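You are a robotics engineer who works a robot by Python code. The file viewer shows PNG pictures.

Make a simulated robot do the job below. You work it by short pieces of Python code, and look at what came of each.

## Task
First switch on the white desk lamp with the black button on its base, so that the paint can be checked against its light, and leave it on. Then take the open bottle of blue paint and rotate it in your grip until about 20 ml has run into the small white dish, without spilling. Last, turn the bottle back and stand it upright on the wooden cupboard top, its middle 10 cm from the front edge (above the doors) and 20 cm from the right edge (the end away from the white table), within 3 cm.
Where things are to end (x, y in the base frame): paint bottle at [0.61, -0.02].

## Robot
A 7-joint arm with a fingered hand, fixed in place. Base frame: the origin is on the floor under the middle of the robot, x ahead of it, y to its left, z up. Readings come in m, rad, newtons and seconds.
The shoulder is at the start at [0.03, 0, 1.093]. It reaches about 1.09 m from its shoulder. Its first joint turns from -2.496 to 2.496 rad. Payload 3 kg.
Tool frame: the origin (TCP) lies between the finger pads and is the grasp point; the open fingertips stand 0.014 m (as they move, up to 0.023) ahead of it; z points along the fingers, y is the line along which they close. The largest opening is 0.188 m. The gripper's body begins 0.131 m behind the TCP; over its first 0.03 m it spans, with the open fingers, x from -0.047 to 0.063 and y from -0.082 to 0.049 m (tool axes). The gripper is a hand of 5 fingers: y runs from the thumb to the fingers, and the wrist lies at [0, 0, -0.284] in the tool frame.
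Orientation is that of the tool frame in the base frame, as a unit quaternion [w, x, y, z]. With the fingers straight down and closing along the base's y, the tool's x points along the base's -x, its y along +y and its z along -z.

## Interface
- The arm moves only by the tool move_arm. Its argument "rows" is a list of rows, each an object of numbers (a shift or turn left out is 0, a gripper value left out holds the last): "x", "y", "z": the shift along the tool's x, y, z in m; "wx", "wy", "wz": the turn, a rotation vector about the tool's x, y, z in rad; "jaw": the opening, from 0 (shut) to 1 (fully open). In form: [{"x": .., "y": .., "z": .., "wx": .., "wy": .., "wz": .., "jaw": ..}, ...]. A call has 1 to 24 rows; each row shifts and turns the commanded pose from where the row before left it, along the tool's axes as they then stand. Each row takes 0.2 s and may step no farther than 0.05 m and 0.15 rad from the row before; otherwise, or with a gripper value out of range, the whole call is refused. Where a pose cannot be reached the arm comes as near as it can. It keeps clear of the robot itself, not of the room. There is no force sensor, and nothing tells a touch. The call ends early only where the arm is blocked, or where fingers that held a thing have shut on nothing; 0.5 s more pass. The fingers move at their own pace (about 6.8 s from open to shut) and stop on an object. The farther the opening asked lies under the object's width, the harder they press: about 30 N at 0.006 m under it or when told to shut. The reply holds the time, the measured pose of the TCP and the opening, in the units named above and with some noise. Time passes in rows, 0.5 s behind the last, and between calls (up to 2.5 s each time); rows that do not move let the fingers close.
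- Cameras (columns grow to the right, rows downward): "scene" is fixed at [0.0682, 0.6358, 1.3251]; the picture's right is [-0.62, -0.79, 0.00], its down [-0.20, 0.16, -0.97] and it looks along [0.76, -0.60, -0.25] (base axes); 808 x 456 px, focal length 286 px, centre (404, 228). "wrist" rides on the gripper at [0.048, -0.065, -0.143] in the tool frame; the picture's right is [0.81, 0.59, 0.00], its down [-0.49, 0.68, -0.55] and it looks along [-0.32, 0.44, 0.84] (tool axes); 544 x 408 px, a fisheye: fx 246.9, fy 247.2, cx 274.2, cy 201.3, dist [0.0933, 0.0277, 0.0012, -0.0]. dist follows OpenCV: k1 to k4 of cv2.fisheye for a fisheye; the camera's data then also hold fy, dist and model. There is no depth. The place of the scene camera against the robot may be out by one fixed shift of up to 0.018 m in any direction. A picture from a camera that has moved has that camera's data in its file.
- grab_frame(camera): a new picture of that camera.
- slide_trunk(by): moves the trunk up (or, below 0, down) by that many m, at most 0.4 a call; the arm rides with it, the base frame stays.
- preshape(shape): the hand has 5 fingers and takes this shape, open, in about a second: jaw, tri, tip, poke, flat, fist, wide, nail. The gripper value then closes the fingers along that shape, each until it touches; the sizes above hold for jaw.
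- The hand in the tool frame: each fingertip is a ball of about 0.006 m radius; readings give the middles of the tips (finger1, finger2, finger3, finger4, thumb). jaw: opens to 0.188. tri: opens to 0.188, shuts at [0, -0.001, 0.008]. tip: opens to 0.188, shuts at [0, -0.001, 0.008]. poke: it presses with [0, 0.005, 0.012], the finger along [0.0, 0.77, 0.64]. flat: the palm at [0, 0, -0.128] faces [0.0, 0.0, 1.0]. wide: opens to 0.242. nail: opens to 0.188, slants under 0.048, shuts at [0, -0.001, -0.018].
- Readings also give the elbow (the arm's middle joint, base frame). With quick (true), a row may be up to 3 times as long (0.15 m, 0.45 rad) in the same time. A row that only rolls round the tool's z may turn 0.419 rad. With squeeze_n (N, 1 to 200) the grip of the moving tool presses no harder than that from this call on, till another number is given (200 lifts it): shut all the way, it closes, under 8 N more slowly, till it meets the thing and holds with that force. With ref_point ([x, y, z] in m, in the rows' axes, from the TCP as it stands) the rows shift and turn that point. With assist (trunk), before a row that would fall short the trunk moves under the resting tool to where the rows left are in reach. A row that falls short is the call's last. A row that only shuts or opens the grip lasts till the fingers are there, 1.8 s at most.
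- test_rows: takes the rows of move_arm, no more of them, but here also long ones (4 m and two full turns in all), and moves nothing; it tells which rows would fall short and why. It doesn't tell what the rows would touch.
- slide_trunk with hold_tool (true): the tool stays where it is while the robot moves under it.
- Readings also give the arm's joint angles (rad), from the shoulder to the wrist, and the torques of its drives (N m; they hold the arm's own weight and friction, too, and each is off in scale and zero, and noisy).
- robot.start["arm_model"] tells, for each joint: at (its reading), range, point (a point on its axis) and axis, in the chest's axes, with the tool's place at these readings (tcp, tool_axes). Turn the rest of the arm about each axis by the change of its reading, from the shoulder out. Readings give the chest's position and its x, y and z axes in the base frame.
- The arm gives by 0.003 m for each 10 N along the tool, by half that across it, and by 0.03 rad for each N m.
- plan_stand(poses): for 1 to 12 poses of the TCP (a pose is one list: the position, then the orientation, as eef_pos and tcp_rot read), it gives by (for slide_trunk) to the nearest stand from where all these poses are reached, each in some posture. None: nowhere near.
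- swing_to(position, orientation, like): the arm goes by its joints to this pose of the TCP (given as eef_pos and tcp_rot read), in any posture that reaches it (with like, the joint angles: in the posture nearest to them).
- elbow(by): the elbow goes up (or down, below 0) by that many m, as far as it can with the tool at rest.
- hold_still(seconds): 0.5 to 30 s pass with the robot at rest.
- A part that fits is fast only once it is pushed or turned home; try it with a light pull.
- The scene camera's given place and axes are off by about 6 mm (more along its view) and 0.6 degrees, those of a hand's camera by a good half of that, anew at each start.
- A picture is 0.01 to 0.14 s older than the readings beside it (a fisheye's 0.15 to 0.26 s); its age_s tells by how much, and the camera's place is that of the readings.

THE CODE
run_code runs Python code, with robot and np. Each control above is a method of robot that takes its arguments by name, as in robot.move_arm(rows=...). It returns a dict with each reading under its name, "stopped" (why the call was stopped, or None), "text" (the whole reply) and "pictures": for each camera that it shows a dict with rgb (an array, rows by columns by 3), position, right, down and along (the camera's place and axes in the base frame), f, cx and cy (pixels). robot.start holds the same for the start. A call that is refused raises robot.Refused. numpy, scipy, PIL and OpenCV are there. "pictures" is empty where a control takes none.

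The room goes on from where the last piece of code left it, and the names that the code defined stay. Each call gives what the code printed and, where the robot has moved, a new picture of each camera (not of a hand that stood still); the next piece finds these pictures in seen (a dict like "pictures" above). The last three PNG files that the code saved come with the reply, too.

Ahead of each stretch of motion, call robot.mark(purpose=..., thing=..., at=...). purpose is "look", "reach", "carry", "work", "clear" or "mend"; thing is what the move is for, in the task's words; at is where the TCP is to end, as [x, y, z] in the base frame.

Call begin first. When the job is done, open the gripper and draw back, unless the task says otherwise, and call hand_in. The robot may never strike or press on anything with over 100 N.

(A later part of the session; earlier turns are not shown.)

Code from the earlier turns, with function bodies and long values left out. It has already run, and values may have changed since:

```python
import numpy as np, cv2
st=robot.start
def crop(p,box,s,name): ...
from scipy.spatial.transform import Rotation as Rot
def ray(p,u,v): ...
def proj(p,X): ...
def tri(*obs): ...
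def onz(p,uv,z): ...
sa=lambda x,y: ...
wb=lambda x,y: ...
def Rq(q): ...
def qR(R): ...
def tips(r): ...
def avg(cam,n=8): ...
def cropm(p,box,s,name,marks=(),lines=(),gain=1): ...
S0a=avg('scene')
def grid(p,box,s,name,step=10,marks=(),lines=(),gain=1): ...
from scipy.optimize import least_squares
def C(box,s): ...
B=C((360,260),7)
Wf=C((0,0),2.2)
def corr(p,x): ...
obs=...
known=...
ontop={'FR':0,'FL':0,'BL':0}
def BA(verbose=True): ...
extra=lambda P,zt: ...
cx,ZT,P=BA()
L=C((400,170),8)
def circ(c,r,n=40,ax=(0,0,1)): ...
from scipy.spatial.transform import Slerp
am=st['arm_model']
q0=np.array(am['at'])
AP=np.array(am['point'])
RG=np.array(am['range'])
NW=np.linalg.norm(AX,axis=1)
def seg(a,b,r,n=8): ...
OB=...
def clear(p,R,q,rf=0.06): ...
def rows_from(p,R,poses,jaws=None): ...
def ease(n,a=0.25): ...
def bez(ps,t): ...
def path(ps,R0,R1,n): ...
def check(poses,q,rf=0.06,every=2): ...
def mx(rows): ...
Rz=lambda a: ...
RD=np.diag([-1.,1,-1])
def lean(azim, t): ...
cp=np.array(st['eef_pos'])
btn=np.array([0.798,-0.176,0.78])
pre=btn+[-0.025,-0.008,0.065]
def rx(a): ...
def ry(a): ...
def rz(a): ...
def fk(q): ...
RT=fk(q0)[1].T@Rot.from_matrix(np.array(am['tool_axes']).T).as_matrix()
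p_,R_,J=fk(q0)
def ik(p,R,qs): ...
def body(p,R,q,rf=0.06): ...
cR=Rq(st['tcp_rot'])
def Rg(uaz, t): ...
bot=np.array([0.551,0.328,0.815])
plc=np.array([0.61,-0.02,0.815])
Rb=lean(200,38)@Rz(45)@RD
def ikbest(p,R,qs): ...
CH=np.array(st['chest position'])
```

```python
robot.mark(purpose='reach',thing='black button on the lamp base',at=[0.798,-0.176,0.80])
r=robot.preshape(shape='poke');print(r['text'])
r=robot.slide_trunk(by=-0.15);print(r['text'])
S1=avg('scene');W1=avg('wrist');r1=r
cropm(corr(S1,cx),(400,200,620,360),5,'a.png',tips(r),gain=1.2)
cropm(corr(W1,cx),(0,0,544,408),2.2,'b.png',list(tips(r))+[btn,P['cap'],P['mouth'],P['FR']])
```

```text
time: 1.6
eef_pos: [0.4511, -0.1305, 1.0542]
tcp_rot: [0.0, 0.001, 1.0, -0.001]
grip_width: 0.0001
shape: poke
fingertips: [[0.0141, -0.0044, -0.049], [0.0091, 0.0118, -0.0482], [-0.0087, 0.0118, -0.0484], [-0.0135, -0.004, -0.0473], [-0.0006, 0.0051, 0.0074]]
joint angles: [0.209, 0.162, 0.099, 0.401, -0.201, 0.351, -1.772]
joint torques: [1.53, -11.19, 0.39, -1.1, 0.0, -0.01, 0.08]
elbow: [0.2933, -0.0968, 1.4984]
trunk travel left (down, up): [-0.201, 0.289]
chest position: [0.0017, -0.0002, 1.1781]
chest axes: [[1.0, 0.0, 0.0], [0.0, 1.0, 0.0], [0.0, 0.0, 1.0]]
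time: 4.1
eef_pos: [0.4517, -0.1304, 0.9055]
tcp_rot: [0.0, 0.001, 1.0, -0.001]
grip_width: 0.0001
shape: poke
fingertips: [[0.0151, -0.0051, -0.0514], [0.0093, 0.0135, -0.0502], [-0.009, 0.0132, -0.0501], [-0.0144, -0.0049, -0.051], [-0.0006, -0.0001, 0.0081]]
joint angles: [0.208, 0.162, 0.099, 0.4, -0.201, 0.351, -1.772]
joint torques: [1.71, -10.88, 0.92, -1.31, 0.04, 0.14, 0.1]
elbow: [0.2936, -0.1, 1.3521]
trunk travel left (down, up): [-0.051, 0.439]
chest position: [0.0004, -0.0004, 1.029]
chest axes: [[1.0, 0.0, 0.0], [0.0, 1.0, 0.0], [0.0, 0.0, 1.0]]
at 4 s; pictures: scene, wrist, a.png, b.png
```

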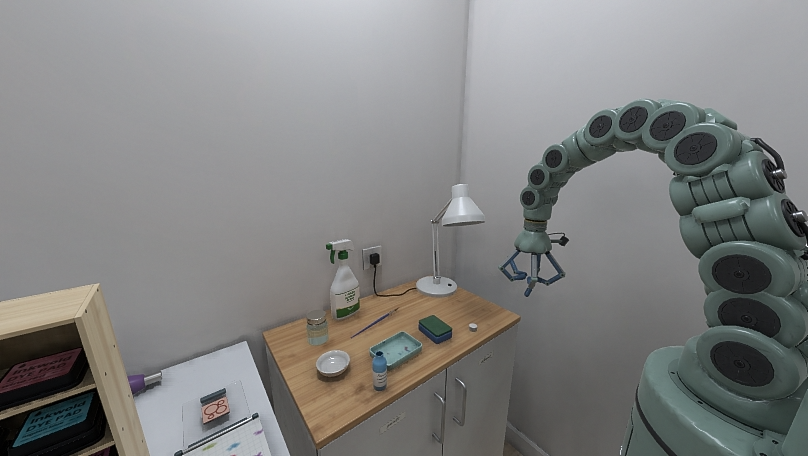

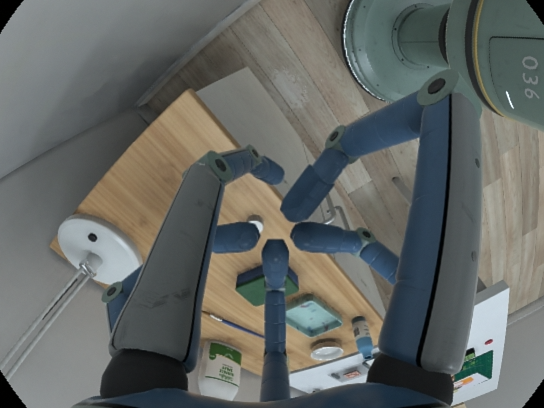

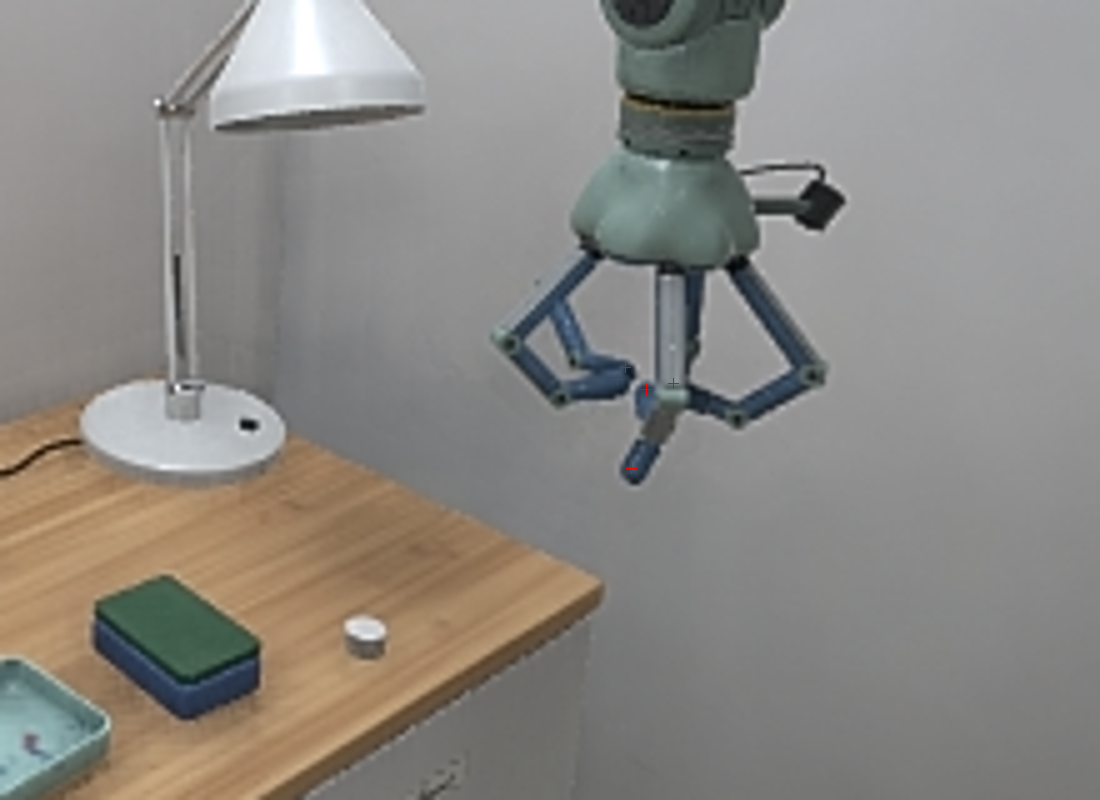

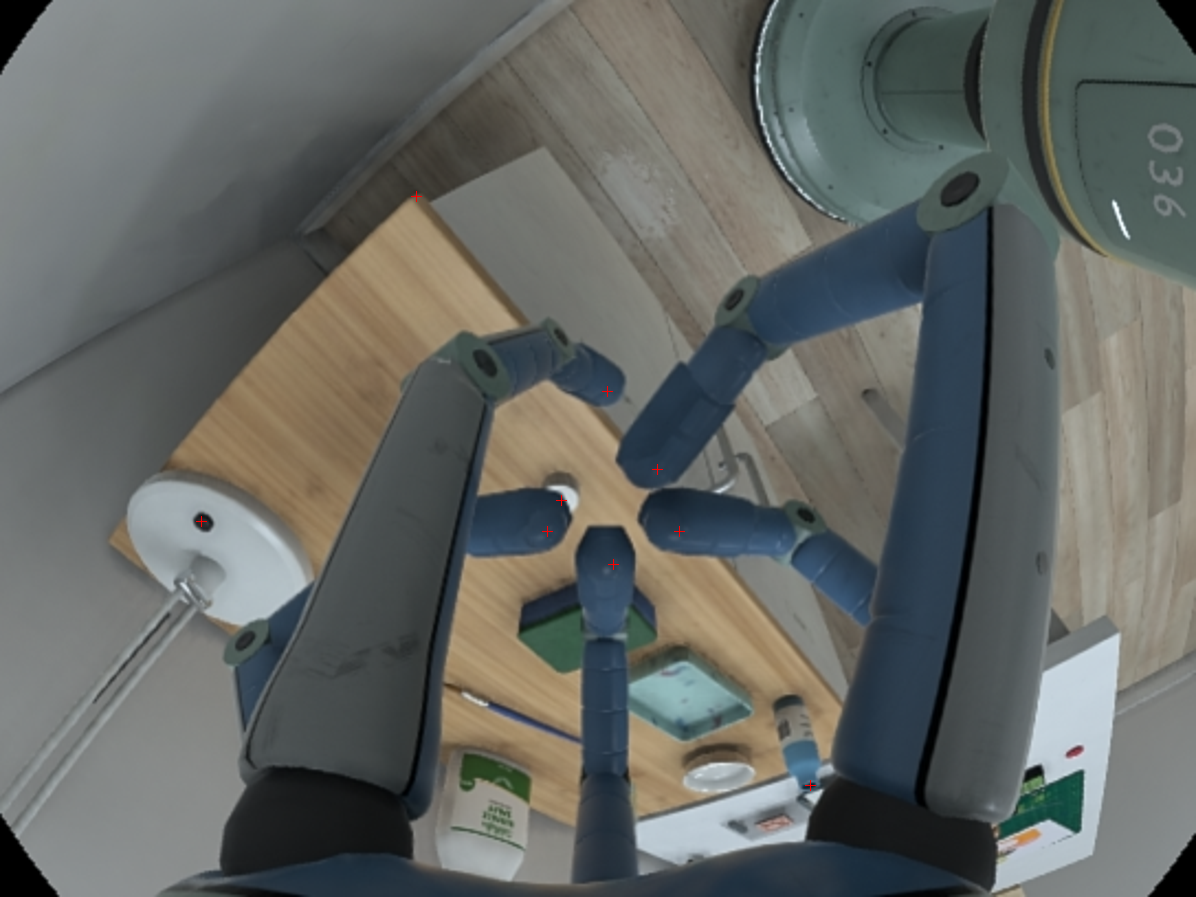

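```python
def blob(p,uv,rad=5,dark=True,frac=0.5):
    g=p['rgb'].mean(2);u,v=int(round(uv[0])),int(round(uv[1]));w=g[v-rad:v+rad+1,u-rad:u+rad+1]
    if dark:w=-w
    w=np.clip((w-np.median(np.r_[w[0],w[-1],w[:,0],w[:,-1]]))/(w.max()-np.median(np.r_[w[0],w[-1],w[:,0],w[:,-1]])),0,1);w=np.clip((w-0.2)/0.6,0,1)
    yy,xx=np.mgrid[v-rad:v+rad+1,u-rad:u+rad+1];return ((w*xx).sum()/w.sum(),(w*yy).sum()/w.sum())
obs['btn']=[(S0a,blob(S0a,B(628,174),4)),(W1,blob(W1,Wf(204,522),8))]
obs['FR'].append((W1,Wf(416,196)))
obs['dish'].append((W1,Wf(718,774)))
obs['BR']=[(W1,Wf(109,541))];ontop['BR']=0
known.append((S1,C((400,200),5)(634,471),tips(r1)[4]))
cx,ZT,P=BA()
CH=np.array(r['chest position']);qn=np.array(r['joint angles'])
cp=np.array(r['eef_pos']);cR=Rq(r['tcp_rot'])
btn=P['btn'];Rb=lean(200,35)@Rz(40)@RD
TIP=np.array([-0.0003,0,0.008])
pre=btn-Rb@TIP+[-0.004,-0.002,0.006+0.035]
ps=path([cp,[0.60,-0.19,0.865],pre+[-0.03,-0.005,0.03],pre],cR,Rb,16)
q=check(ps,qn,rf=0.06);check([(pre-[0,0,0.04],Rb)],q)
rows=rows_from(cp,cR,ps);print(mx(rows));print(robot.test_rows(rows=rows_from(cp,cR,ps+[(pre+[0.006,0,-0.045],Rb)]))['text'])
for a in (-18,54,126,198):
    k=pre-[0,0,0.04]+Rb@[0.085*np.cos(np.radians(a)),0.085*np.sin(np.radians(a)),-0.065];print(k.round(3),min(np.linalg.norm(k-c)-s-0.008 for c,s in OB['lamparm']))
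cropm(corr(W1,cx),(40,200,160,310),9,'b.png',[btn])
```

```text
cam [ 0.0026  0.0217  0.007  -0.0005  0.0012 -0.0014 -0.0018  0.0014  0.001
 -0.0006 -0.0013 -0.0009] ztop 0.7564 0.0037 cost 5.467033469428829
FR [ 0.5084 -0.2254  0.7563] [0.0028 0.0037 0.0036] [[0.3, 0.1], [-0.2, 0.1], [0.0, 0.1]]
FL [0.5113 0.5019 0.7565] [0.0041 0.0042 0.0037] [[-0.1, 0.1], [0.1, -0.0]]
BL [0.9592 0.5003 0.7563] [0.0098 0.0047 0.0038] [[0.2, -0.1]]
cap [ 0.562  -0.0317  0.7726] [0.003  0.0033 0.0034] [[-0.0, -0.0], [0.0, -0.0]]
mouth [0.5519 0.3276 0.85  ] [0.0036 0.0036 0.0031] [[0.1, 0.1], [-0.1, 0.1]]
dish [0.6722 0.3929 0.7808] [0.0043 0.004  0.0034] [[0.1, 0.3], [-0.7, -0.1], [0.3, 0.3]]
btip [0.8063 0.0774 0.765 ] [0.0048 0.0037 0.004 ] [[-0.1, -0.2], [0.1, -0.2]]
bfer [0.7895 0.1356 0.7671] [0.0047 0.0037 0.0038] [[-0.1, -0.2], [0.1, -0.2]]
red [0.6188 0.1954 0.761 ] [0.0037 0.0034 0.0035] [[-0.0, -0.0], [0.0, -0.0]]
dot [0.6316 0.2487 0.7616] [0.0039 0.0036 0.0036] [[0.0, 0.0], [-0.0, 0.0]]
blu [0.6099 0.2226 0.762 ] [0.0037 0.0035 0.0035] [[-0.1, -0.1], [0.1, -0.1]]
sp1 [0.6635 0.0455 0.7895] [0.0037 0.0034 0.0035] [[0.2, 0.2], [-0.1, 0.2]]
sp2 [0.5767 0.0518 0.7883] [0.0031 0.0033 0.0032] [[0.1, 0.1], [-0.1, 0.1]]
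sp3 [0.5791 0.1104 0.7896] [0.0033 0.0033 0.0033] [[-0.2, -0.2], [0.1, -0.2]]
sp4 [0.6676 0.1042 0.79  ] [0.0038 0.0034 0.0035] [[-0.2, -0.2], [0.1, -0.2]]
h1 [0.5121 0.0966 0.6784] [0.0032 0.0034 0.0039] [[0.1, 0.1], [-0.0, 0.1]]
h2 [0.5128 0.1802 0.6772] [0.0033 0.0034 0.004 ] [[0.0, 0.0], [-0.0, 0.0]]
btn [ 0.7971 -0.1758  0.7814] [0.0054 0.0038 0.0036] [[0.0, 0.0], [-0.0, 0.0]]
BR [ 0.9576 -0.2262  0.7564] [0.0099 0.0046 0.0038] [[-0.0, 0.0]]
[[0.0, -0.0], [-0.1, -0.1], [0.3, 0.4], [0.2, 0.2], [-0.2, 0.1], [-0.3, -0.4]]
0 [ 0.458 -0.133  0.904] [ 0.21  0.17  0.1   0.4  -0.2   0.34 -1.78] 0.0 {'shade': 0.086, 'lamparm': 0.172, 'spray': 0.469, 'jar': 0.544, 'wall': 0.159}
2 [ 0.498 -0.147  0.894] [ 0.2   0.2   0.12  0.37 -0.22  0.34 -1.87] 0.0 {'shade': 0.067, 'lamparm': 0.153, 'spray': 0.452, 'jar': 0.534, 'wall': 0.142}
4 [ 0.566 -0.165  0.88 ] [ 0.15  0.25  0.16  0.31 -0.19  0.33 -2.04] 0.0 {'shade': 0.043, 'lamparm': 0.125, 'spray': 0.422, 'jar': 0.518, 'wall': 0.118}
6 [ 0.633 -0.176  0.868] [ 0.11  0.3   0.19  0.24 -0.1   0.34 -2.25] 0.0 {'shade': 0.031, 'lamparm': 0.106, 'spray': 0.396, 'jar': 0.504, 'wall': 0.1}
8 [ 0.693 -0.181  0.858] [ 0.09  0.36  0.2   0.17  0.05  0.35 -2.45] 0.0 {'shade': 0.034, 'lamparm': 0.1, 'spray': 0.375, 'jar': 0.493, 'wall': 0.087}
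10 [ 0.742 -0.182  0.848] [ 0.12  0.42  0.18  0.11  0.22  0.36 -2.63] 0.0 {'shade': 0.042, 'lamparm': 0.069, 'spray': 0.359, 'jar': 0.486, 'wall': 0.078}
12 [ 0.775 -0.181  0.837] [ 0.17  0.46  0.15  0.07  0.37  0.36 -2.79] 0.0 {'shade': 0.053, 'lamparm': 0.04, 'spray': 0.35, 'jar': 0.482, 'wall': 0.072}
14 [ 0.787 -0.18   0.83 ] [ 0.21  0.48  0.13  0.07  0.46  0.35 -2.9 ] 0.0 {'shade': 0.064, 'lamparm': 0.03, 'spray': 0.348, 'jar': 0.48, 'wall': 0.069}
15 [ 0.789 -0.18   0.829] [ 0.23  0.48  0.13  0.07  0.47  0.35 -2.92] 0.0 {'shade': 0.066, 'lamparm': 0.029, 'spray': 0.348, 'jar': 0.48, 'wall': 0.068}
0 [ 0.789 -0.18   0.789] [ 0.25  0.5   0.11  0.07  0.51  0.33 -2.95] 0.0 {'shade': 0.071, 'lamparm': 0.024, 'spray': 0.347, 'jar': 0.477, 'wall': 0.068}
(np.float64(0.03696340718750132), np.float64(0.0742584826905387))
every row is in reach
fingertips at the last pose, as now bent (base frame): [[0.761, -0.202, 0.818], [0.755, -0.184, 0.817], [0.765, -0.174, 0.827], [0.779, -0.184, 0.834], [0.799, -0.177, 0.776]]
[ 0.72  -0.26   0.804] 0.14396270829546476
[ 0.683 -0.167  0.802] 0.13029825516653637
[ 0.744 -0.109  0.855] 0.08436709814909127
[ 0.818 -0.166  0.891] 0.016628265286858637
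at 4 s; pictures: scene, wrist, b.png
```

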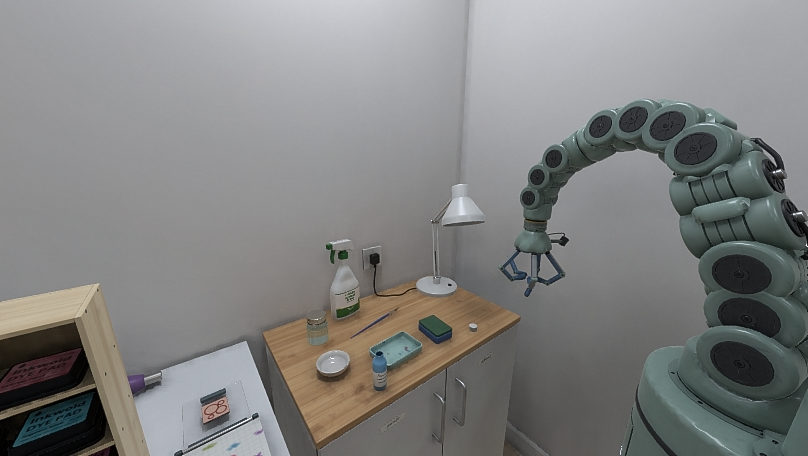

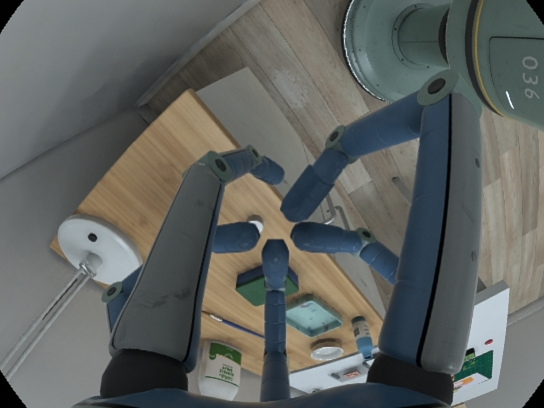

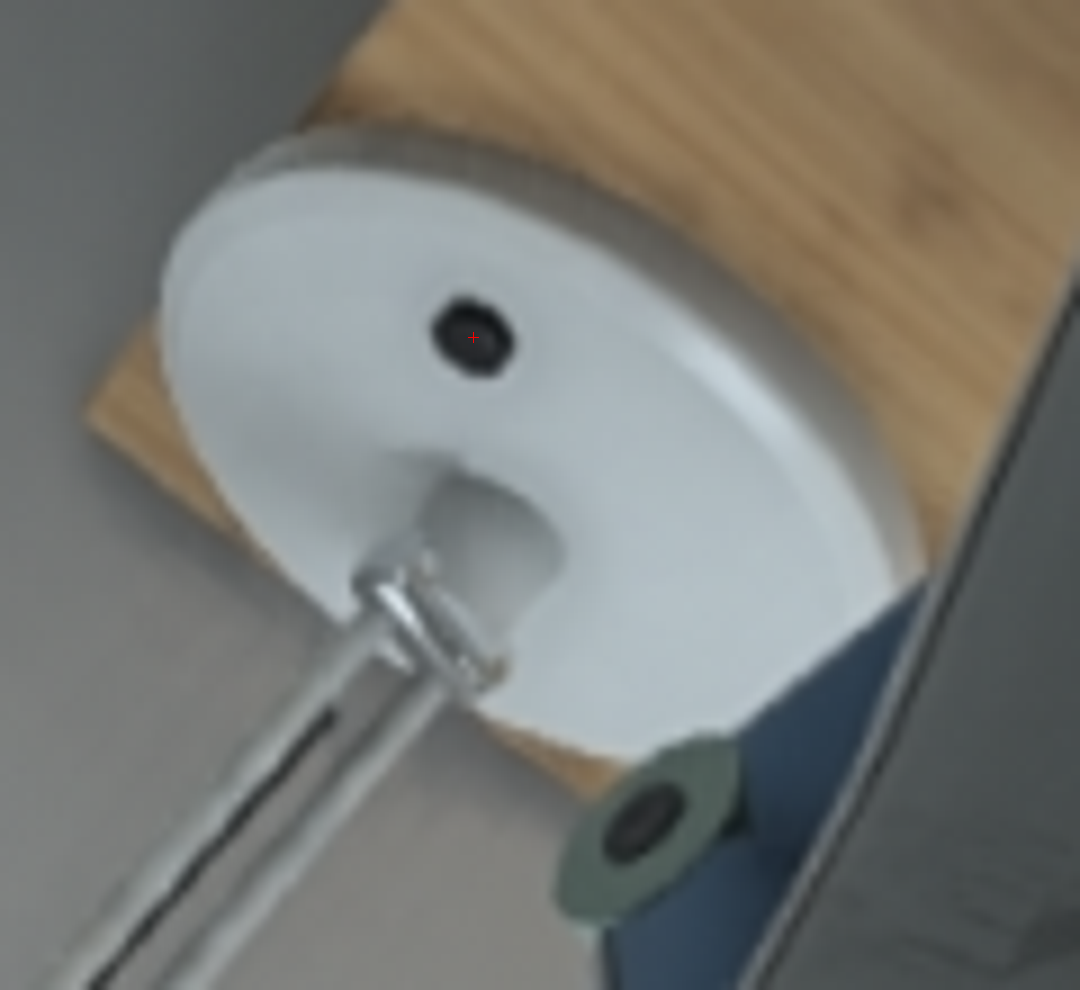

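```python
Sc=corr(S0a,cx);W1c=corr(W1,cx);Z=C((40,200),9)
pv=tri((Sc,L(295,862)),(W1c,Z(422,630)));print('pivot',pv)
OB['lamparm']=seg(pv[0],[0.884,-0.165,1.03],0.017,20)+seg([0.883,-0.164,1.03],[0.68,-0.07,1.17],0.012,20)
Rb=lean(203,39)@Rz(35)@RD;print(Rb@[0,.77,.64])
pre=btn-Rb@TIP+[-0.012,-0.005,0.006+0.035]
ps=path([cp,[0.56,-0.21,0.87],pre+[-0.05,-0.02,0.03],pre],cR,Rb,16)
q=check(ps,qn,rf=0.06);fin=btn-Rb@TIP+[0,0,0.003];check([(fin,Rb)],q)
rows=rows_from(cp,cR,ps);print(mx(rows));print(robot.test_rows(rows=rows_from(cp,cR,ps+[(fin+[0.004,0,-0.005],Rb)]))['text'])
for a in (-18,54,126,198):
    k=fin+Rb@[0.085*np.cos(np.radians(a)),0.085*np.sin(np.radians(a)),-0.065];print(k.round(3),min(np.linalg.norm(k-c)-s-0.008 for c,s in OB['lamparm']),(fin+Rb@[0.048*np.cos(np.radians(a)),0.048*np.sin(np.radians(a)),-0.04]).round(3))
```

```text
pivot (array([ 0.8458, -0.1462,  0.8055]), [0.0026, 0.0026])
[-0.03806568  0.80206009 -0.59812258]
0 [ 0.456 -0.134  0.904] [ 0.21  0.16  0.1   0.4  -0.21  0.34 -1.78] 0.0 {'shade': 0.088, 'lamparm': 0.174, 'spray': 0.471, 'jar': 0.546, 'wall': 0.158}
2 [ 0.487 -0.152  0.895] [ 0.22  0.19  0.13  0.38 -0.23  0.33 -1.87] 0.0 {'shade': 0.08, 'lamparm': 0.167, 'spray': 0.464, 'jar': 0.545, 'wall': 0.136}
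4 [ 0.545 -0.176  0.882] [ 0.19  0.23  0.18  0.34 -0.22  0.31 -2.05] 0.0 {'shade': 0.069, 'lamparm': 0.155, 'spray': 0.446, 'jar': 0.539, 'wall': 0.105}
6 [ 0.607 -0.19   0.87 ] [ 0.13  0.27  0.23  0.28 -0.15  0.31 -2.26] 0.0 {'shade': 0.064, 'lamparm': 0.145, 'spray': 0.424, 'jar': 0.528, 'wall': 0.083}
8 [ 0.667 -0.196  0.86 ] [ 0.08  0.33  0.27  0.22  0.02  0.32 -2.5 ] 0.0 {'shade': 0.063, 'lamparm': 0.139, 'spray': 0.402, 'jar': 0.516, 'wall': 0.069}
10 [ 0.721 -0.195  0.849] [ 0.07  0.39  0.26  0.16  0.24  0.33 -2.71] 0.0 {'shade': 0.071, 'lamparm': 0.098, 'spray': 0.382, 'jar': 0.505, 'wall': 0.061}
12 [ 0.761 -0.189  0.837] [ 0.1   0.44  0.24  0.11  0.45  0.34 -2.88] 0.0 {'shade': 0.078, 'lamparm': 0.061, 'spray': 0.366, 'jar': 0.494, 'wall': 0.059}
14 [ 0.778 -0.184  0.83 ] [ 0.12  0.47  0.24  0.09  0.56  0.34 -2.98] 0.0 {'shade': 0.086, 'lamparm': 0.045, 'spray': 0.358, 'jar': 0.488, 'wall': 0.059}
15 [ 0.78  -0.183  0.828] [ 0.12  0.47  0.23  0.09  0.57  0.34 -3.  ] 0.0 {'shade': 0.087, 'lamparm': 0.043, 'spray': 0.357, 'jar': 0.487, 'wall': 0.059}
0 [ 0.792 -0.178  0.79 ] [ 0.14  0.51  0.21  0.06  0.63  0.34 -2.98] 0.0 {'shade': 0.088, 'lamparm': 0.026, 'spray': 0.348, 'jar': 0.479, 'wall': 0.064}
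(np.float64(0.03318214369651382), np.float64(0.07322699183111875))
every row is in reach
fingertips at the last pose, as now bent (base frame): [[0.76, -0.201, 0.816], [0.755, -0.183, 0.816], [0.766, -0.175, 0.828], [0.779, -0.187, 0.834], [0.801, -0.175, 0.779]]
[ 0.719 -0.255  0.795] 0.14295462100937545 [ 0.749 -0.222  0.795]
[ 0.687 -0.161  0.801] 0.13427917999228062 [ 0.731 -0.169  0.799]
[ 0.749 -0.112  0.863] 0.08648881276816894 [ 0.766 -0.141  0.834]
[ 0.819 -0.176  0.894] 0.02274287205891254 [ 0.805 -0.178  0.852]
at 4 s; pictures: scene, wrist
```

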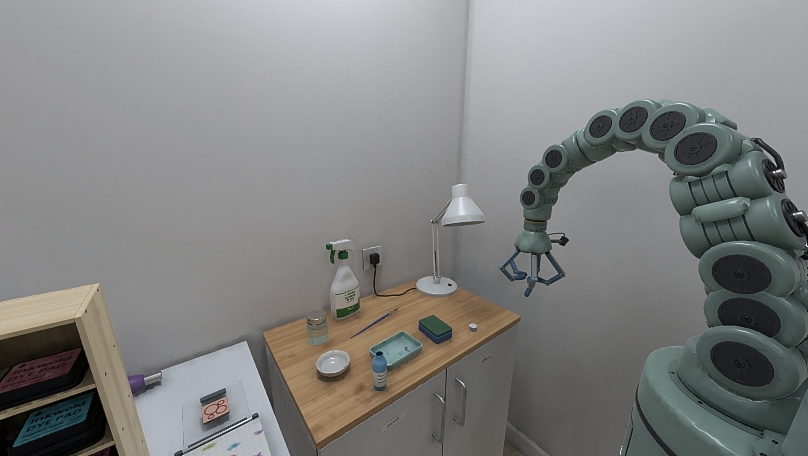

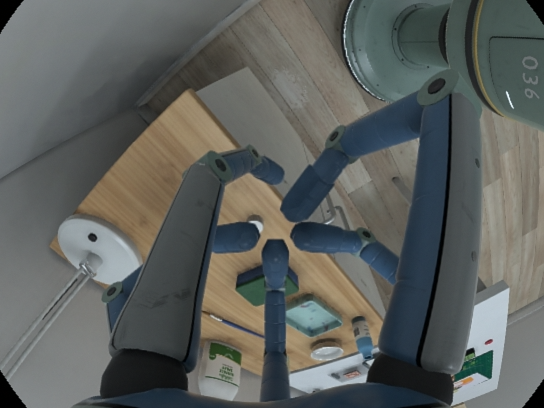

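```python
Rb=lean(200,38)@Rz(42)@RD
pre=btn-Rb@TIP+[-0.010,-0.004,0.006+0.03]
ps=path([cp,[0.56,-0.21,0.87],pre+[-0.05,-0.02,0.03],pre],cR,Rb,16)
fin=btn-Rb@TIP+[0,0,0.003]
t=robot.test_rows(rows=rows_from(cp,cR,ps+[(fin+[0.006,0,-0.008],Rb)]))['text'];print(t)
def go(poses,jaws=None,**kw):
    global cp,cR,r,qn,CH
    r=robot.move_arm(rows=rows_from(cp,cR,poses,jaws),**kw)
    cp,cR=poses[-1];qn=np.array(r['joint angles']);CH=np.array(r['chest position'])
    print(r['text']);print('stopped',r['stopped'],'err',(np.array(r['eef_pos'])-cp).round(4),Rot.from_matrix(Rq(r['tcp_rot'])@cR.T).as_rotvec().round(4))
    return r
if t.startswith('every'):
    robot.mark(purpose='reach',thing='black button on the lamp base',at=pre.tolist())
    r2=go(ps)
    S2=avg('scene');W2=avg('wrist')
    cropm(corr(S2,cx),(400,220,520,320),9,'a.png',tips(r),gain=1.2)
    cropm(corr(W2,cx),(170,100,370,280),5,'b.png',[tips(r)[4],btn])
```

```text
every row is in reach
fingertips at the last pose, as now bent (base frame): [[0.763, -0.201, 0.814], [0.757, -0.183, 0.813], [0.766, -0.172, 0.824], [0.78, -0.183, 0.832], [0.803, -0.175, 0.775]]
time: 7.7
eef_pos: [0.7811, -0.1816, 0.8235]
tcp_rot: [0.326, -0.337, 0.883, -0.007]
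grip_width: 0.0001
shape: poke
fingertips: [[0.0151, -0.0051, -0.0514], [0.0089, 0.0129, -0.051], [-0.009, 0.0132, -0.0501], [-0.0144, -0.0049, -0.051], [-0.0006, -0.0001, 0.0081]]
joint angles: [0.525, 0.449, -0.066, 0.131, 0.625, 0.283, -3.012]
joint torques: [2.15, -16.03, 2.09, -4.49, 0.86, 0.27, 0.04]
elbow: [0.42, -0.1859, 1.1543]
joints allow a turn about the tool's z of: [6.109, -0.349]
trunk travel left (down, up): [-0.051, 0.439]
chest position: [0.0005, -0.0005, 1.0286]
chest axes: [[1.0, -0.0001, -0.0001], [0.0001, 1.0, 0.0001], [0.0001, -0.0001, 1.0]]
stopped None err [-0.0012  0.     -0.    ] [-0.0008 -0.0016 -0.0043]
at 8 s; pictures: scene, wrist, a.png, b.png
```

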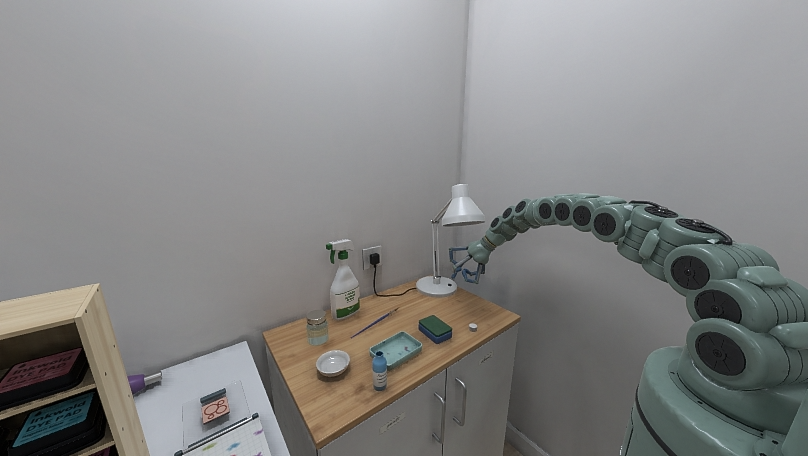

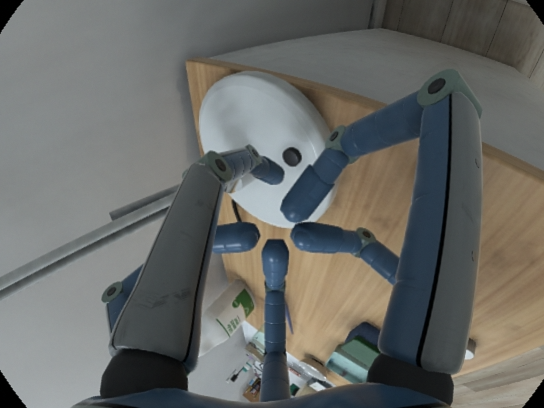

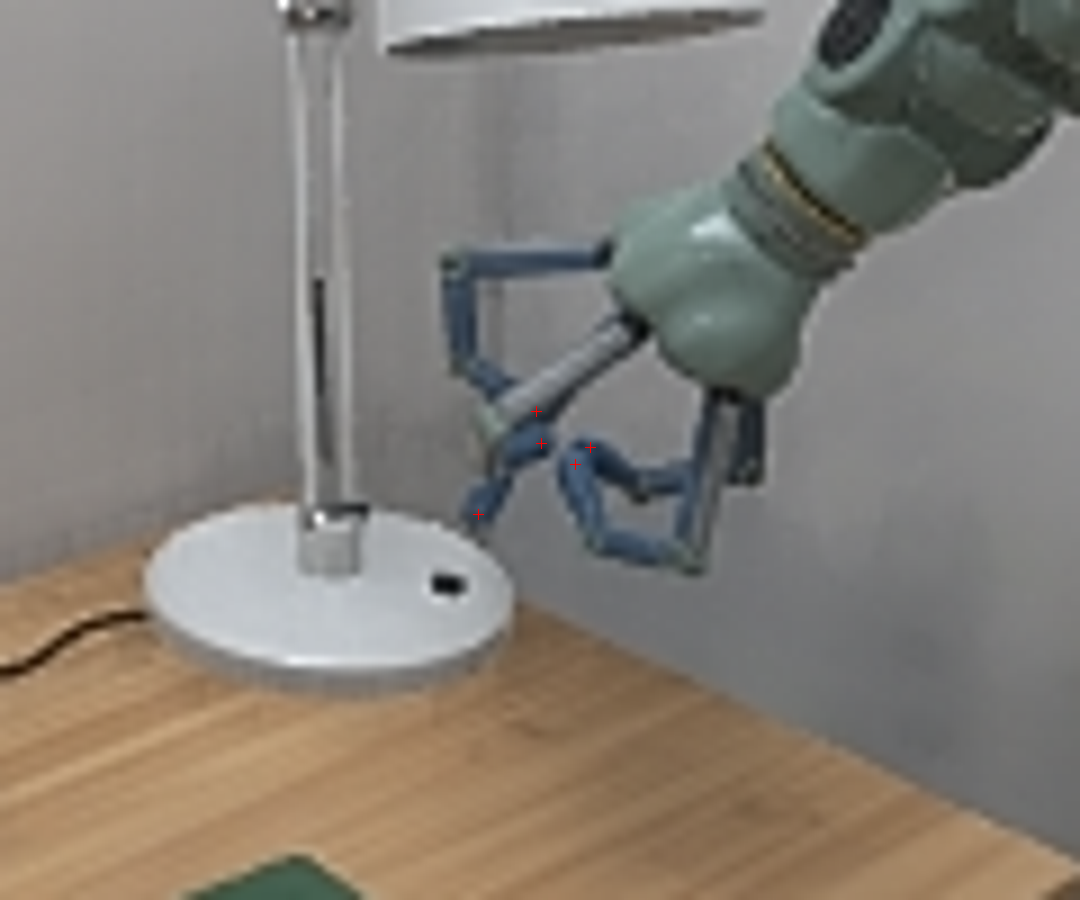

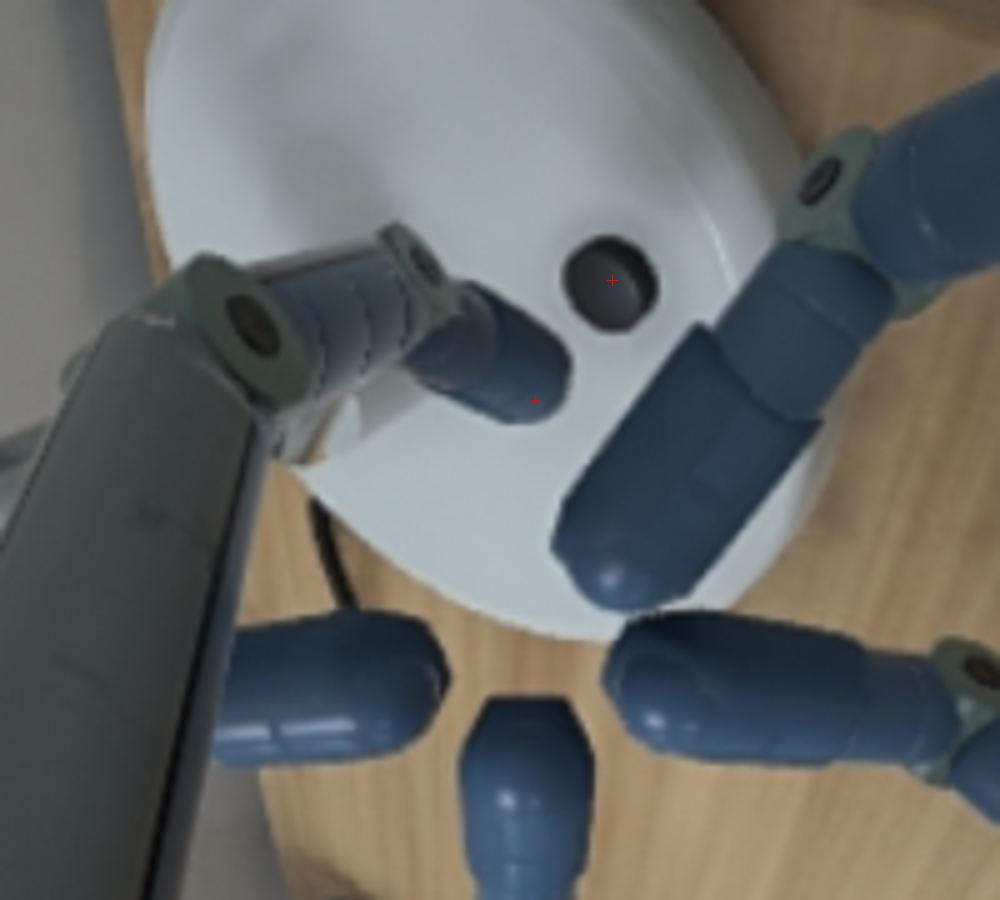

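```python
obs['btn'].append((W2,C((170,100),5)(610,283)))
obs['BR'].append((W2,(186,60)))
known.append((S2,C((400,220),9)(479,512),tips(r2)[4]))
cx,ZT,P=BA(False);btn=P['btn'];print(btn,ZT,cx.round(4))
fin=btn-Rb@TIP+[0.001,0,0.003]
ps=[(fin+d,Rb) for d in np.array([[-0.006,-0.002,0.025],[-0.002,-0.0005,0.017],[0,0,0.011],[0,0,0.007],[0,0,0.004],[0,0,0.002],[0,0,0]])]
robot.mark(purpose='work',thing='black button on the lamp base',at=fin.tolist())
r3=go(ps)
W3=avg('wrist',3)
cropm(corr(W3,cx),(170,100,370,280),5,'b.png',[tips(r)[4],btn]);print(tips(r)[4])
```

```text
[ 0.79672631 -0.17461002  0.78069656] 0.7574270370664269 [ 0.0029  0.0209  0.0066 -0.0018  0.0005 -0.0023 -0.0011  0.0016  0.0011
 -0.0007  0.0005 -0.001 ]
time: 9.6
eef_pos: [0.7938, -0.1745, 0.7956]
tcp_rot: [0.33, -0.338, 0.881, -0.007]
grip_width: 0.0001
shape: poke
fingertips: [[0.0151, -0.0051, -0.0514], [0.0089, 0.0129, -0.051], [-0.009, 0.0132, -0.0501], [-0.0144, -0.0049, -0.051], [-0.0003, 0.0, 0.0076]]
joint angles: [0.768, 0.511, -0.243, 0.054, 0.513, 0.293, -2.81]
joint torques: [3.14, 10.3, 2.74, 23.14, -1.32, 6.61, 0.01]
elbow: [0.4158, -0.1961, 1.1019]
joints allow a turn about the tool's z of: [6.109, -0.349]
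trunk travel left (down, up): [-0.051, 0.439]
chest position: [-0.0017, 0.0004, 1.0253]
chest axes: [[1.0, 0.0, 0.0007], [0.0, 1.0, -0.0003], [-0.0007, 0.0003, 1.0]]
stopped None err [0.0009 0.002  0.0058] [ 0.0012 -0.0099 -0.0011]
[ 0.79842397 -0.17271713  0.78983023]
at 10 s; pictures: scene, wrist, b.png
```

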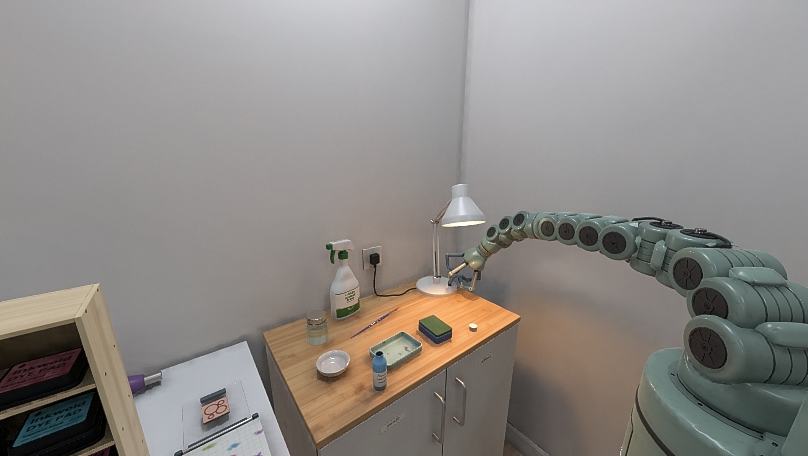

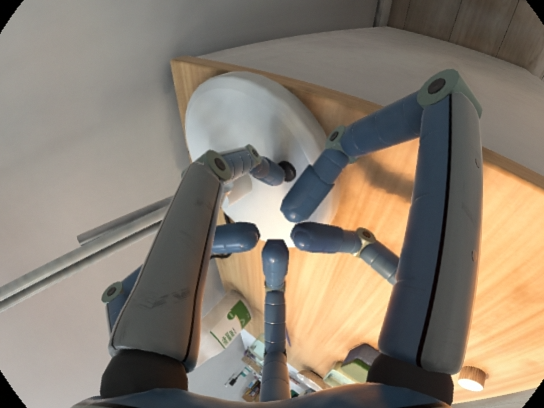

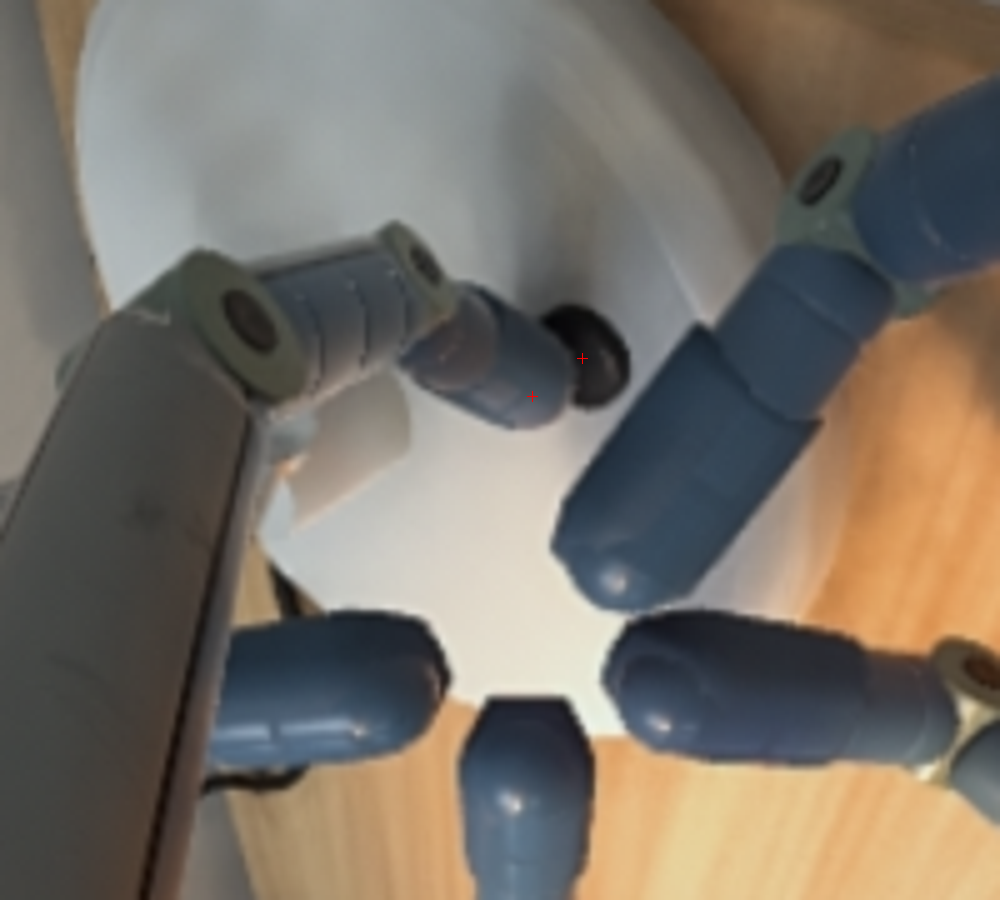

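```python
Rm=lean(185,22)@Rz(45)@RD;pm=np.array([0.53,-0.10,0.90])
psA=path([cp,cp+[-0.005,0,0.06],[0.62,-0.22,0.87],[0.54,-0.17,0.90],pm],cR,Rm,16)
sl=Slerp([0,1],Rot.from_matrix([cR,Rm]));psA=[(p,sl(t**2).as_matrix()) for (p,_),t in zip(psA,ease(16))]
q=check(psA,qn)
Rp=Rg(-35,-26);bxy=P['mouth'][:2];pp=np.r_[bxy,0.895]
psB=path([pm,[0.50,0.1,0.92],pp+[-0.01,-0.03,0.04],pp],Rm,Rp,20)
q=check(psB,q,rf=0.08)
print(mx(rows_from(cp,cR,psA+psB)))
print(robot.test_rows(rows=rows_from(cp,cR,psA[1::2]+psB[1::2]+[(np.r_[bxy,0.81],Rp)]))['text'])
```

```text
0 [ 0.792 -0.177  0.793] [ 0.77  0.52 -0.24  0.04  0.49  0.3  -2.79] 0.0 {'shade': 0.08, 'lamparm': 0.024, 'spray': 0.345, 'jar': 0.475, 'wall': 0.069}
2 [ 0.782 -0.179  0.812] [ 0.86  0.5  -0.3   0.05  0.51  0.3  -2.77] 0.0 {'shade': 0.078, 'lamparm': 0.037, 'spray': 0.35, 'jar': 0.479, 'wall': 0.068}
4 [ 0.739 -0.185  0.839] [ 1.14  0.44 -0.46  0.08  0.65  0.3  -2.76] 0.0 {'shade': 0.081, 'lamparm': 0.083, 'spray': 0.372, 'jar': 0.494, 'wall': 0.062}
6 [ 0.678 -0.188  0.86 ] [ 1.4   0.33 -0.63  0.13  1.08  0.29 -2.93] 0.002 {'shade': 0.088, 'lamparm': 0.143, 'spray': 0.4, 'jar': 0.513, 'wall': 0.061}
8 [ 0.618 -0.181  0.877] [ 1.38  0.24 -0.63  0.17  1.26  0.34 -3.  ] 0.279 {'shade': 0.09, 'lamparm': 0.181, 'spray': 0.424, 'jar': 0.527, 'wall': 0.073}
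10 [ 0.568 -0.16   0.89 ] [ 1.27  0.17 -0.63  0.22  1.34  0.38 -3.  ] 0.496 {'shade': 0.087, 'lamparm': 0.163, 'spray': 0.435, 'jar': 0.527, 'wall': 0.099}
12 [ 0.539 -0.127  0.898] [ 1.03  0.11 -0.63  0.29  1.38  0.39 -3.  ] 0.529 {'shade': 0.076, 'lamparm': 0.144, 'spray': 0.427, 'jar': 0.511, 'wall': 0.139}
14 [ 0.531 -0.104  0.9  ] [ 0.87  0.09 -0.63  0.34  1.39  0.38 -3.  ] 0.448 {'shade': 0.068, 'lamparm': 0.146, 'spray': 0.414, 'jar': 0.494, 'wall': 0.167}
15 [ 0.53 -0.1   0.9 ] [ 0.84  0.09 -0.63  0.34  1.39  0.38 -3.  ] 0.428 {'shade': 0.066, 'lamparm': 0.147, 'spray': 0.411, 'jar': 0.49, 'wall': 0.172}
0 [ 0.529 -0.095  0.901] [ 0.82  0.09 -0.63  0.35  1.39  0.38 -3.  ] 0.426 {'shade': 0.064, 'lamparm': 0.148, 'spray': 0.388, 'jar': 0.466, 'wall': 0.178}
2 [ 0.525 -0.06   0.904] [ 0.23  0.12 -0.1   0.5   0.57  0.16 -3.  ] 0.002 {'shade': 0.061, 'lamparm': 0.182, 'spray': 0.368, 'jar': 0.441, 'wall': 0.215}
4 [0.52  0.004 0.91 ] [ 0.06  0.11 -0.15  0.5   0.52  0.16 -2.83] 0.0 {'shade': 0.064, 'lamparm': 0.183, 'spray': 0.334, 'jar': 0.395, 'wall': 0.286}
6 [0.519 0.078 0.915] [-0.1   0.11 -0.23  0.48  0.51  0.19 -2.65] 0.0 {'shade': 0.065, 'lamparm': 0.185, 'spray': 0.301, 'jar': 0.344, 'wall': 0.355}
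8 [0.523 0.146 0.919] [-0.18  0.13 -0.32  0.43  0.49  0.24 -2.5 ] 0.0 {'shade': 0.099, 'lamparm': 0.213, 'spray': 0.276, 'jar': 0.3, 'wall': 0.367}
10 [0.528 0.207 0.92 ] [-0.19  0.17 -0.38  0.35  0.43  0.3  -2.36] 0.0 {'shade': 0.15, 'lamparm': 0.254, 'spray': 0.26, 'jar': 0.265, 'wall': 0.374}
12 [0.536 0.259 0.918] [-0.16  0.21 -0.42  0.27  0.3   0.37 -2.24] 0.0 {'shade': 0.201, 'lamparm': 0.3, 'spray': 0.253, 'jar': 0.238, 'wall': 0.377}
14 [0.543 0.298 0.911] [-0.17  0.27 -0.42  0.19  0.13  0.43 -2.17] 0.0 {'shade': 0.248, 'lamparm': 0.343, 'spray': 0.251, 'jar': 0.218, 'wall': 0.382}
16 [0.548 0.32  0.902] [-0.21  0.32 -0.4   0.14 -0.02  0.48 -2.18] 0.0 {'shade': 0.278, 'lamparm': 0.372, 'spray': 0.251, 'jar': 0.206, 'wall': 0.39}
18 [0.55  0.328 0.896] [-0.24  0.35 -0.39  0.12 -0.09  0.49 -2.2 ] 0.0 {'shade': 0.29, 'lamparm': 0.385, 'spray': 0.251, 'jar': 0.201, 'wall': 0.396}
19 [0.551 0.328 0.895] [-0.25  0.35 -0.38  0.12 -0.1   0.49 -2.2 ] 0.0 {'shade': 0.292, 'lamparm': 0.386, 'spray': 0.251, 'jar': 0.2, 'wall': 0.397}
(np.float64(0.037558425968784184), np.float64(0.0585987241579271))
would fall short: row 4, 5, 6, 7, 8, 9, 10, 11, 12, 13, 14, 15, 16 (row 4: joint 3, 7 at its end (1 is at the shoulder); short by 0.027 m and 0.017 rad; another posture of the arm reaches the last pose; with assist the robot looks for a place from which the rows are in reach)
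fingertips at the last pose, as now bent (base frame): [[0.536, 0.327, 0.862], [0.519, 0.332, 0.854], [0.519, 0.349, 0.849], [0.536, 0.356, 0.854], [0.552, 0.327, 0.804]]
at 10 s; pictures: scene, wrist
```

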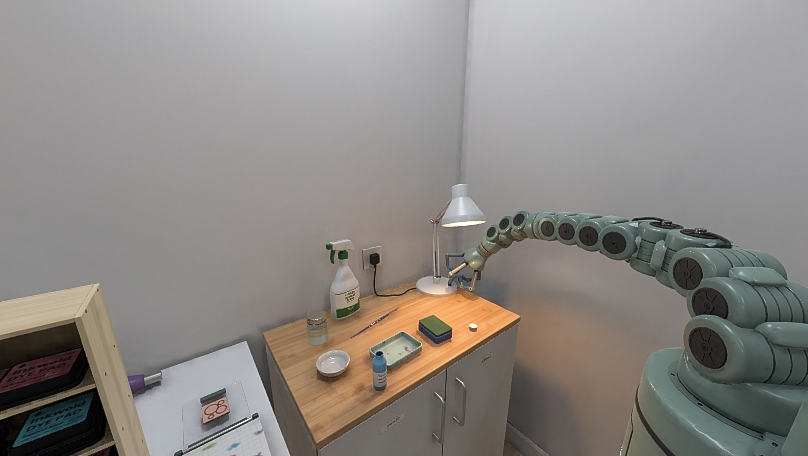

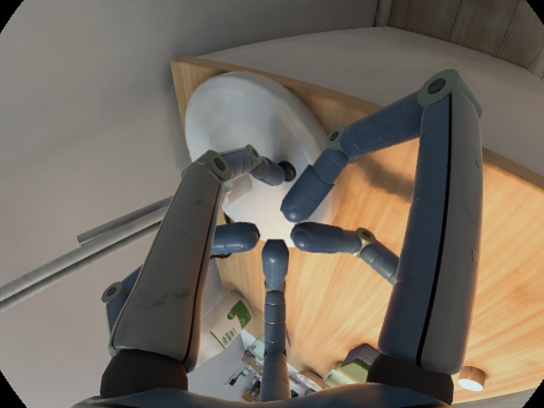

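```python
Rm=lean(170,15)@Rz(30)@RD;pm=np.array([0.515,-0.09,0.90])
psA=path([cp,cp+[-0.005,0,0.06],[0.62,-0.24,0.87],[0.53,-0.18,0.90],pm],cR,Rm,16)
q=check(psA,qn)
psB=path([pm,[0.49,0.1,0.92],pp+[-0.01,-0.03,0.04],pp],Rm,Rp,20)
q=check(psB,q,rf=0.08)
print(mx(rows_from(cp,cR,psA+psB)))
print(robot.test_rows(rows=rows_from(cp,cR,psA[1::2]+psB[1::2]+[(np.r_[bxy,0.81],Rp)]))['text'])
```

```text
0 [ 0.792 -0.177  0.793] [ 0.76  0.52 -0.24  0.04  0.48  0.31 -2.78] 0.0 {'shade': 0.078, 'lamparm': 0.024, 'spray': 0.345, 'jar': 0.475, 'wall': 0.07}
2 [ 0.782 -0.18   0.812] [ 0.79  0.49 -0.26  0.05  0.46  0.31 -2.72] 0.0 {'shade': 0.069, 'lamparm': 0.036, 'spray': 0.349, 'jar': 0.479, 'wall': 0.07}
4 [ 0.738 -0.19   0.839] [ 0.94  0.42 -0.36  0.11  0.56  0.31 -2.69] 0.0 {'shade': 0.064, 'lamparm': 0.081, 'spray': 0.372, 'jar': 0.496, 'wall': 0.065}
6 [ 0.676 -0.197  0.86 ] [ 1.11  0.32 -0.49  0.17  0.86  0.3  -2.77] 0.001 {'shade': 0.069, 'lamparm': 0.141, 'spray': 0.401, 'jar': 0.516, 'wall': 0.064}
8 [ 0.613 -0.19   0.877] [ 1.06  0.21 -0.53  0.28  1.22  0.31 -3.  ] 0.001 {'shade': 0.074, 'lamparm': 0.168, 'spray': 0.426, 'jar': 0.53, 'wall': 0.077}
10 [ 0.56  -0.166  0.89 ] [ 1.06  0.12 -0.63  0.32  1.44  0.37 -3.  ] 0.071 {'shade': 0.072, 'lamparm': 0.172, 'spray': 0.435, 'jar': 0.528, 'wall': 0.108}
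12 [ 0.526 -0.125  0.898] [ 0.82  0.08 -0.63  0.39  1.47  0.38 -3.  ] 0.016 {'shade': 0.064, 'lamparm': 0.176, 'spray': 0.425, 'jar': 0.508, 'wall': 0.154}
14 [ 0.516 -0.095  0.9  ] [ 0.63  0.09 -0.55  0.42  1.29  0.34 -2.9 ] 0.0 {'shade': 0.057, 'lamparm': 0.172, 'spray': 0.41, 'jar': 0.487, 'wall': 0.187}
15 [ 0.515 -0.09   0.9  ] [ 0.6   0.09 -0.52  0.42  1.24  0.34 -2.87] 0.0 {'shade': 0.056, 'lamparm': 0.172, 'spray': 0.407, 'jar': 0.483, 'wall': 0.193}
0 [ 0.514 -0.085  0.901] [ 0.56  0.1  -0.5   0.43  1.2   0.33 -2.86] 0.0 {'shade': 0.056, 'lamparm': 0.172, 'spray': 0.384, 'jar': 0.459, 'wall': 0.198}
2 [ 0.511 -0.052  0.904] [ 0.43  0.09 -0.48  0.44  1.14  0.31 -2.83] 0.0 {'shade': 0.057, 'lamparm': 0.177, 'spray': 0.367, 'jar': 0.436, 'wall': 0.233}
4 [0.508 0.01  0.91 ] [ 0.26  0.09 -0.5   0.44  1.08  0.31 -2.73] 0.0 {'shade': 0.072, 'lamparm': 0.195, 'spray': 0.335, 'jar': 0.392, 'wall': 0.299}
6 [0.51  0.081 0.915] [ 0.13  0.09 -0.52  0.41  0.97  0.33 -2.57] 0.0 {'shade': 0.078, 'lamparm': 0.197, 'spray': 0.302, 'jar': 0.343, 'wall': 0.359}
8 [0.516 0.148 0.919] [ 0.07  0.12 -0.53  0.35  0.81  0.35 -2.39] 0.0 {'shade': 0.109, 'lamparm': 0.221, 'spray': 0.277, 'jar': 0.3, 'wall': 0.362}
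10 [0.524 0.208 0.92 ] [ 0.05  0.16 -0.53  0.28  0.61  0.39 -2.23] 0.0 {'shade': 0.155, 'lamparm': 0.26, 'spray': 0.261, 'jar': 0.265, 'wall': 0.362}
12 [0.533 0.259 0.918] [ 0.01  0.23 -0.5   0.2   0.36  0.43 -2.12] 0.0 {'shade': 0.204, 'lamparm': 0.303, 'spray': 0.253, 'jar': 0.238, 'wall': 0.364}
14 [0.542 0.298 0.911] [-0.07  0.3  -0.47  0.13  0.12  0.48 -2.1 ] 0.0 {'shade': 0.249, 'lamparm': 0.344, 'spray': 0.251, 'jar': 0.218, 'wall': 0.372}
16 [0.548 0.32  0.902] [-0.14  0.34 -0.44  0.1  -0.02  0.51 -2.15] 0.0 {'shade': 0.278, 'lamparm': 0.372, 'spray': 0.251, 'jar': 0.206, 'wall': 0.383}
18 [0.55  0.328 0.896] [-0.18  0.35 -0.42  0.1  -0.08  0.51 -2.19] 0.0 {'shade': 0.29, 'lamparm': 0.385, 'spray': 0.251, 'jar': 0.2, 'wall': 0.389}
19 [0.551 0.328 0.895] [-0.2   0.35 -0.42  0.1  -0.09  0.51 -2.2 ] 0.0 {'shade': 0.292, 'lamparm': 0.386, 'spray': 0.251, 'jar': 0.2, 'wall': 0.391}
(np.float64(0.03632718805645574), np.float64(0.07230100061843862))
would fall short: row 6 (row 6: joint 3, 7 at its end (1 is at the shoulder); short by 0.058 m and 0.07 rad; another posture of the arm reaches the last pose; with assist the robot looks for a place from which the rows are in reach)
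fingertips at the last pose, as now bent (base frame): [[0.536, 0.327, 0.862], [0.519, 0.332, 0.854], [0.52, 0.349, 0.849], [0.537, 0.356, 0.854], [0.552, 0.327, 0.804]]
at 10 s; pictures: scene, wrist
```

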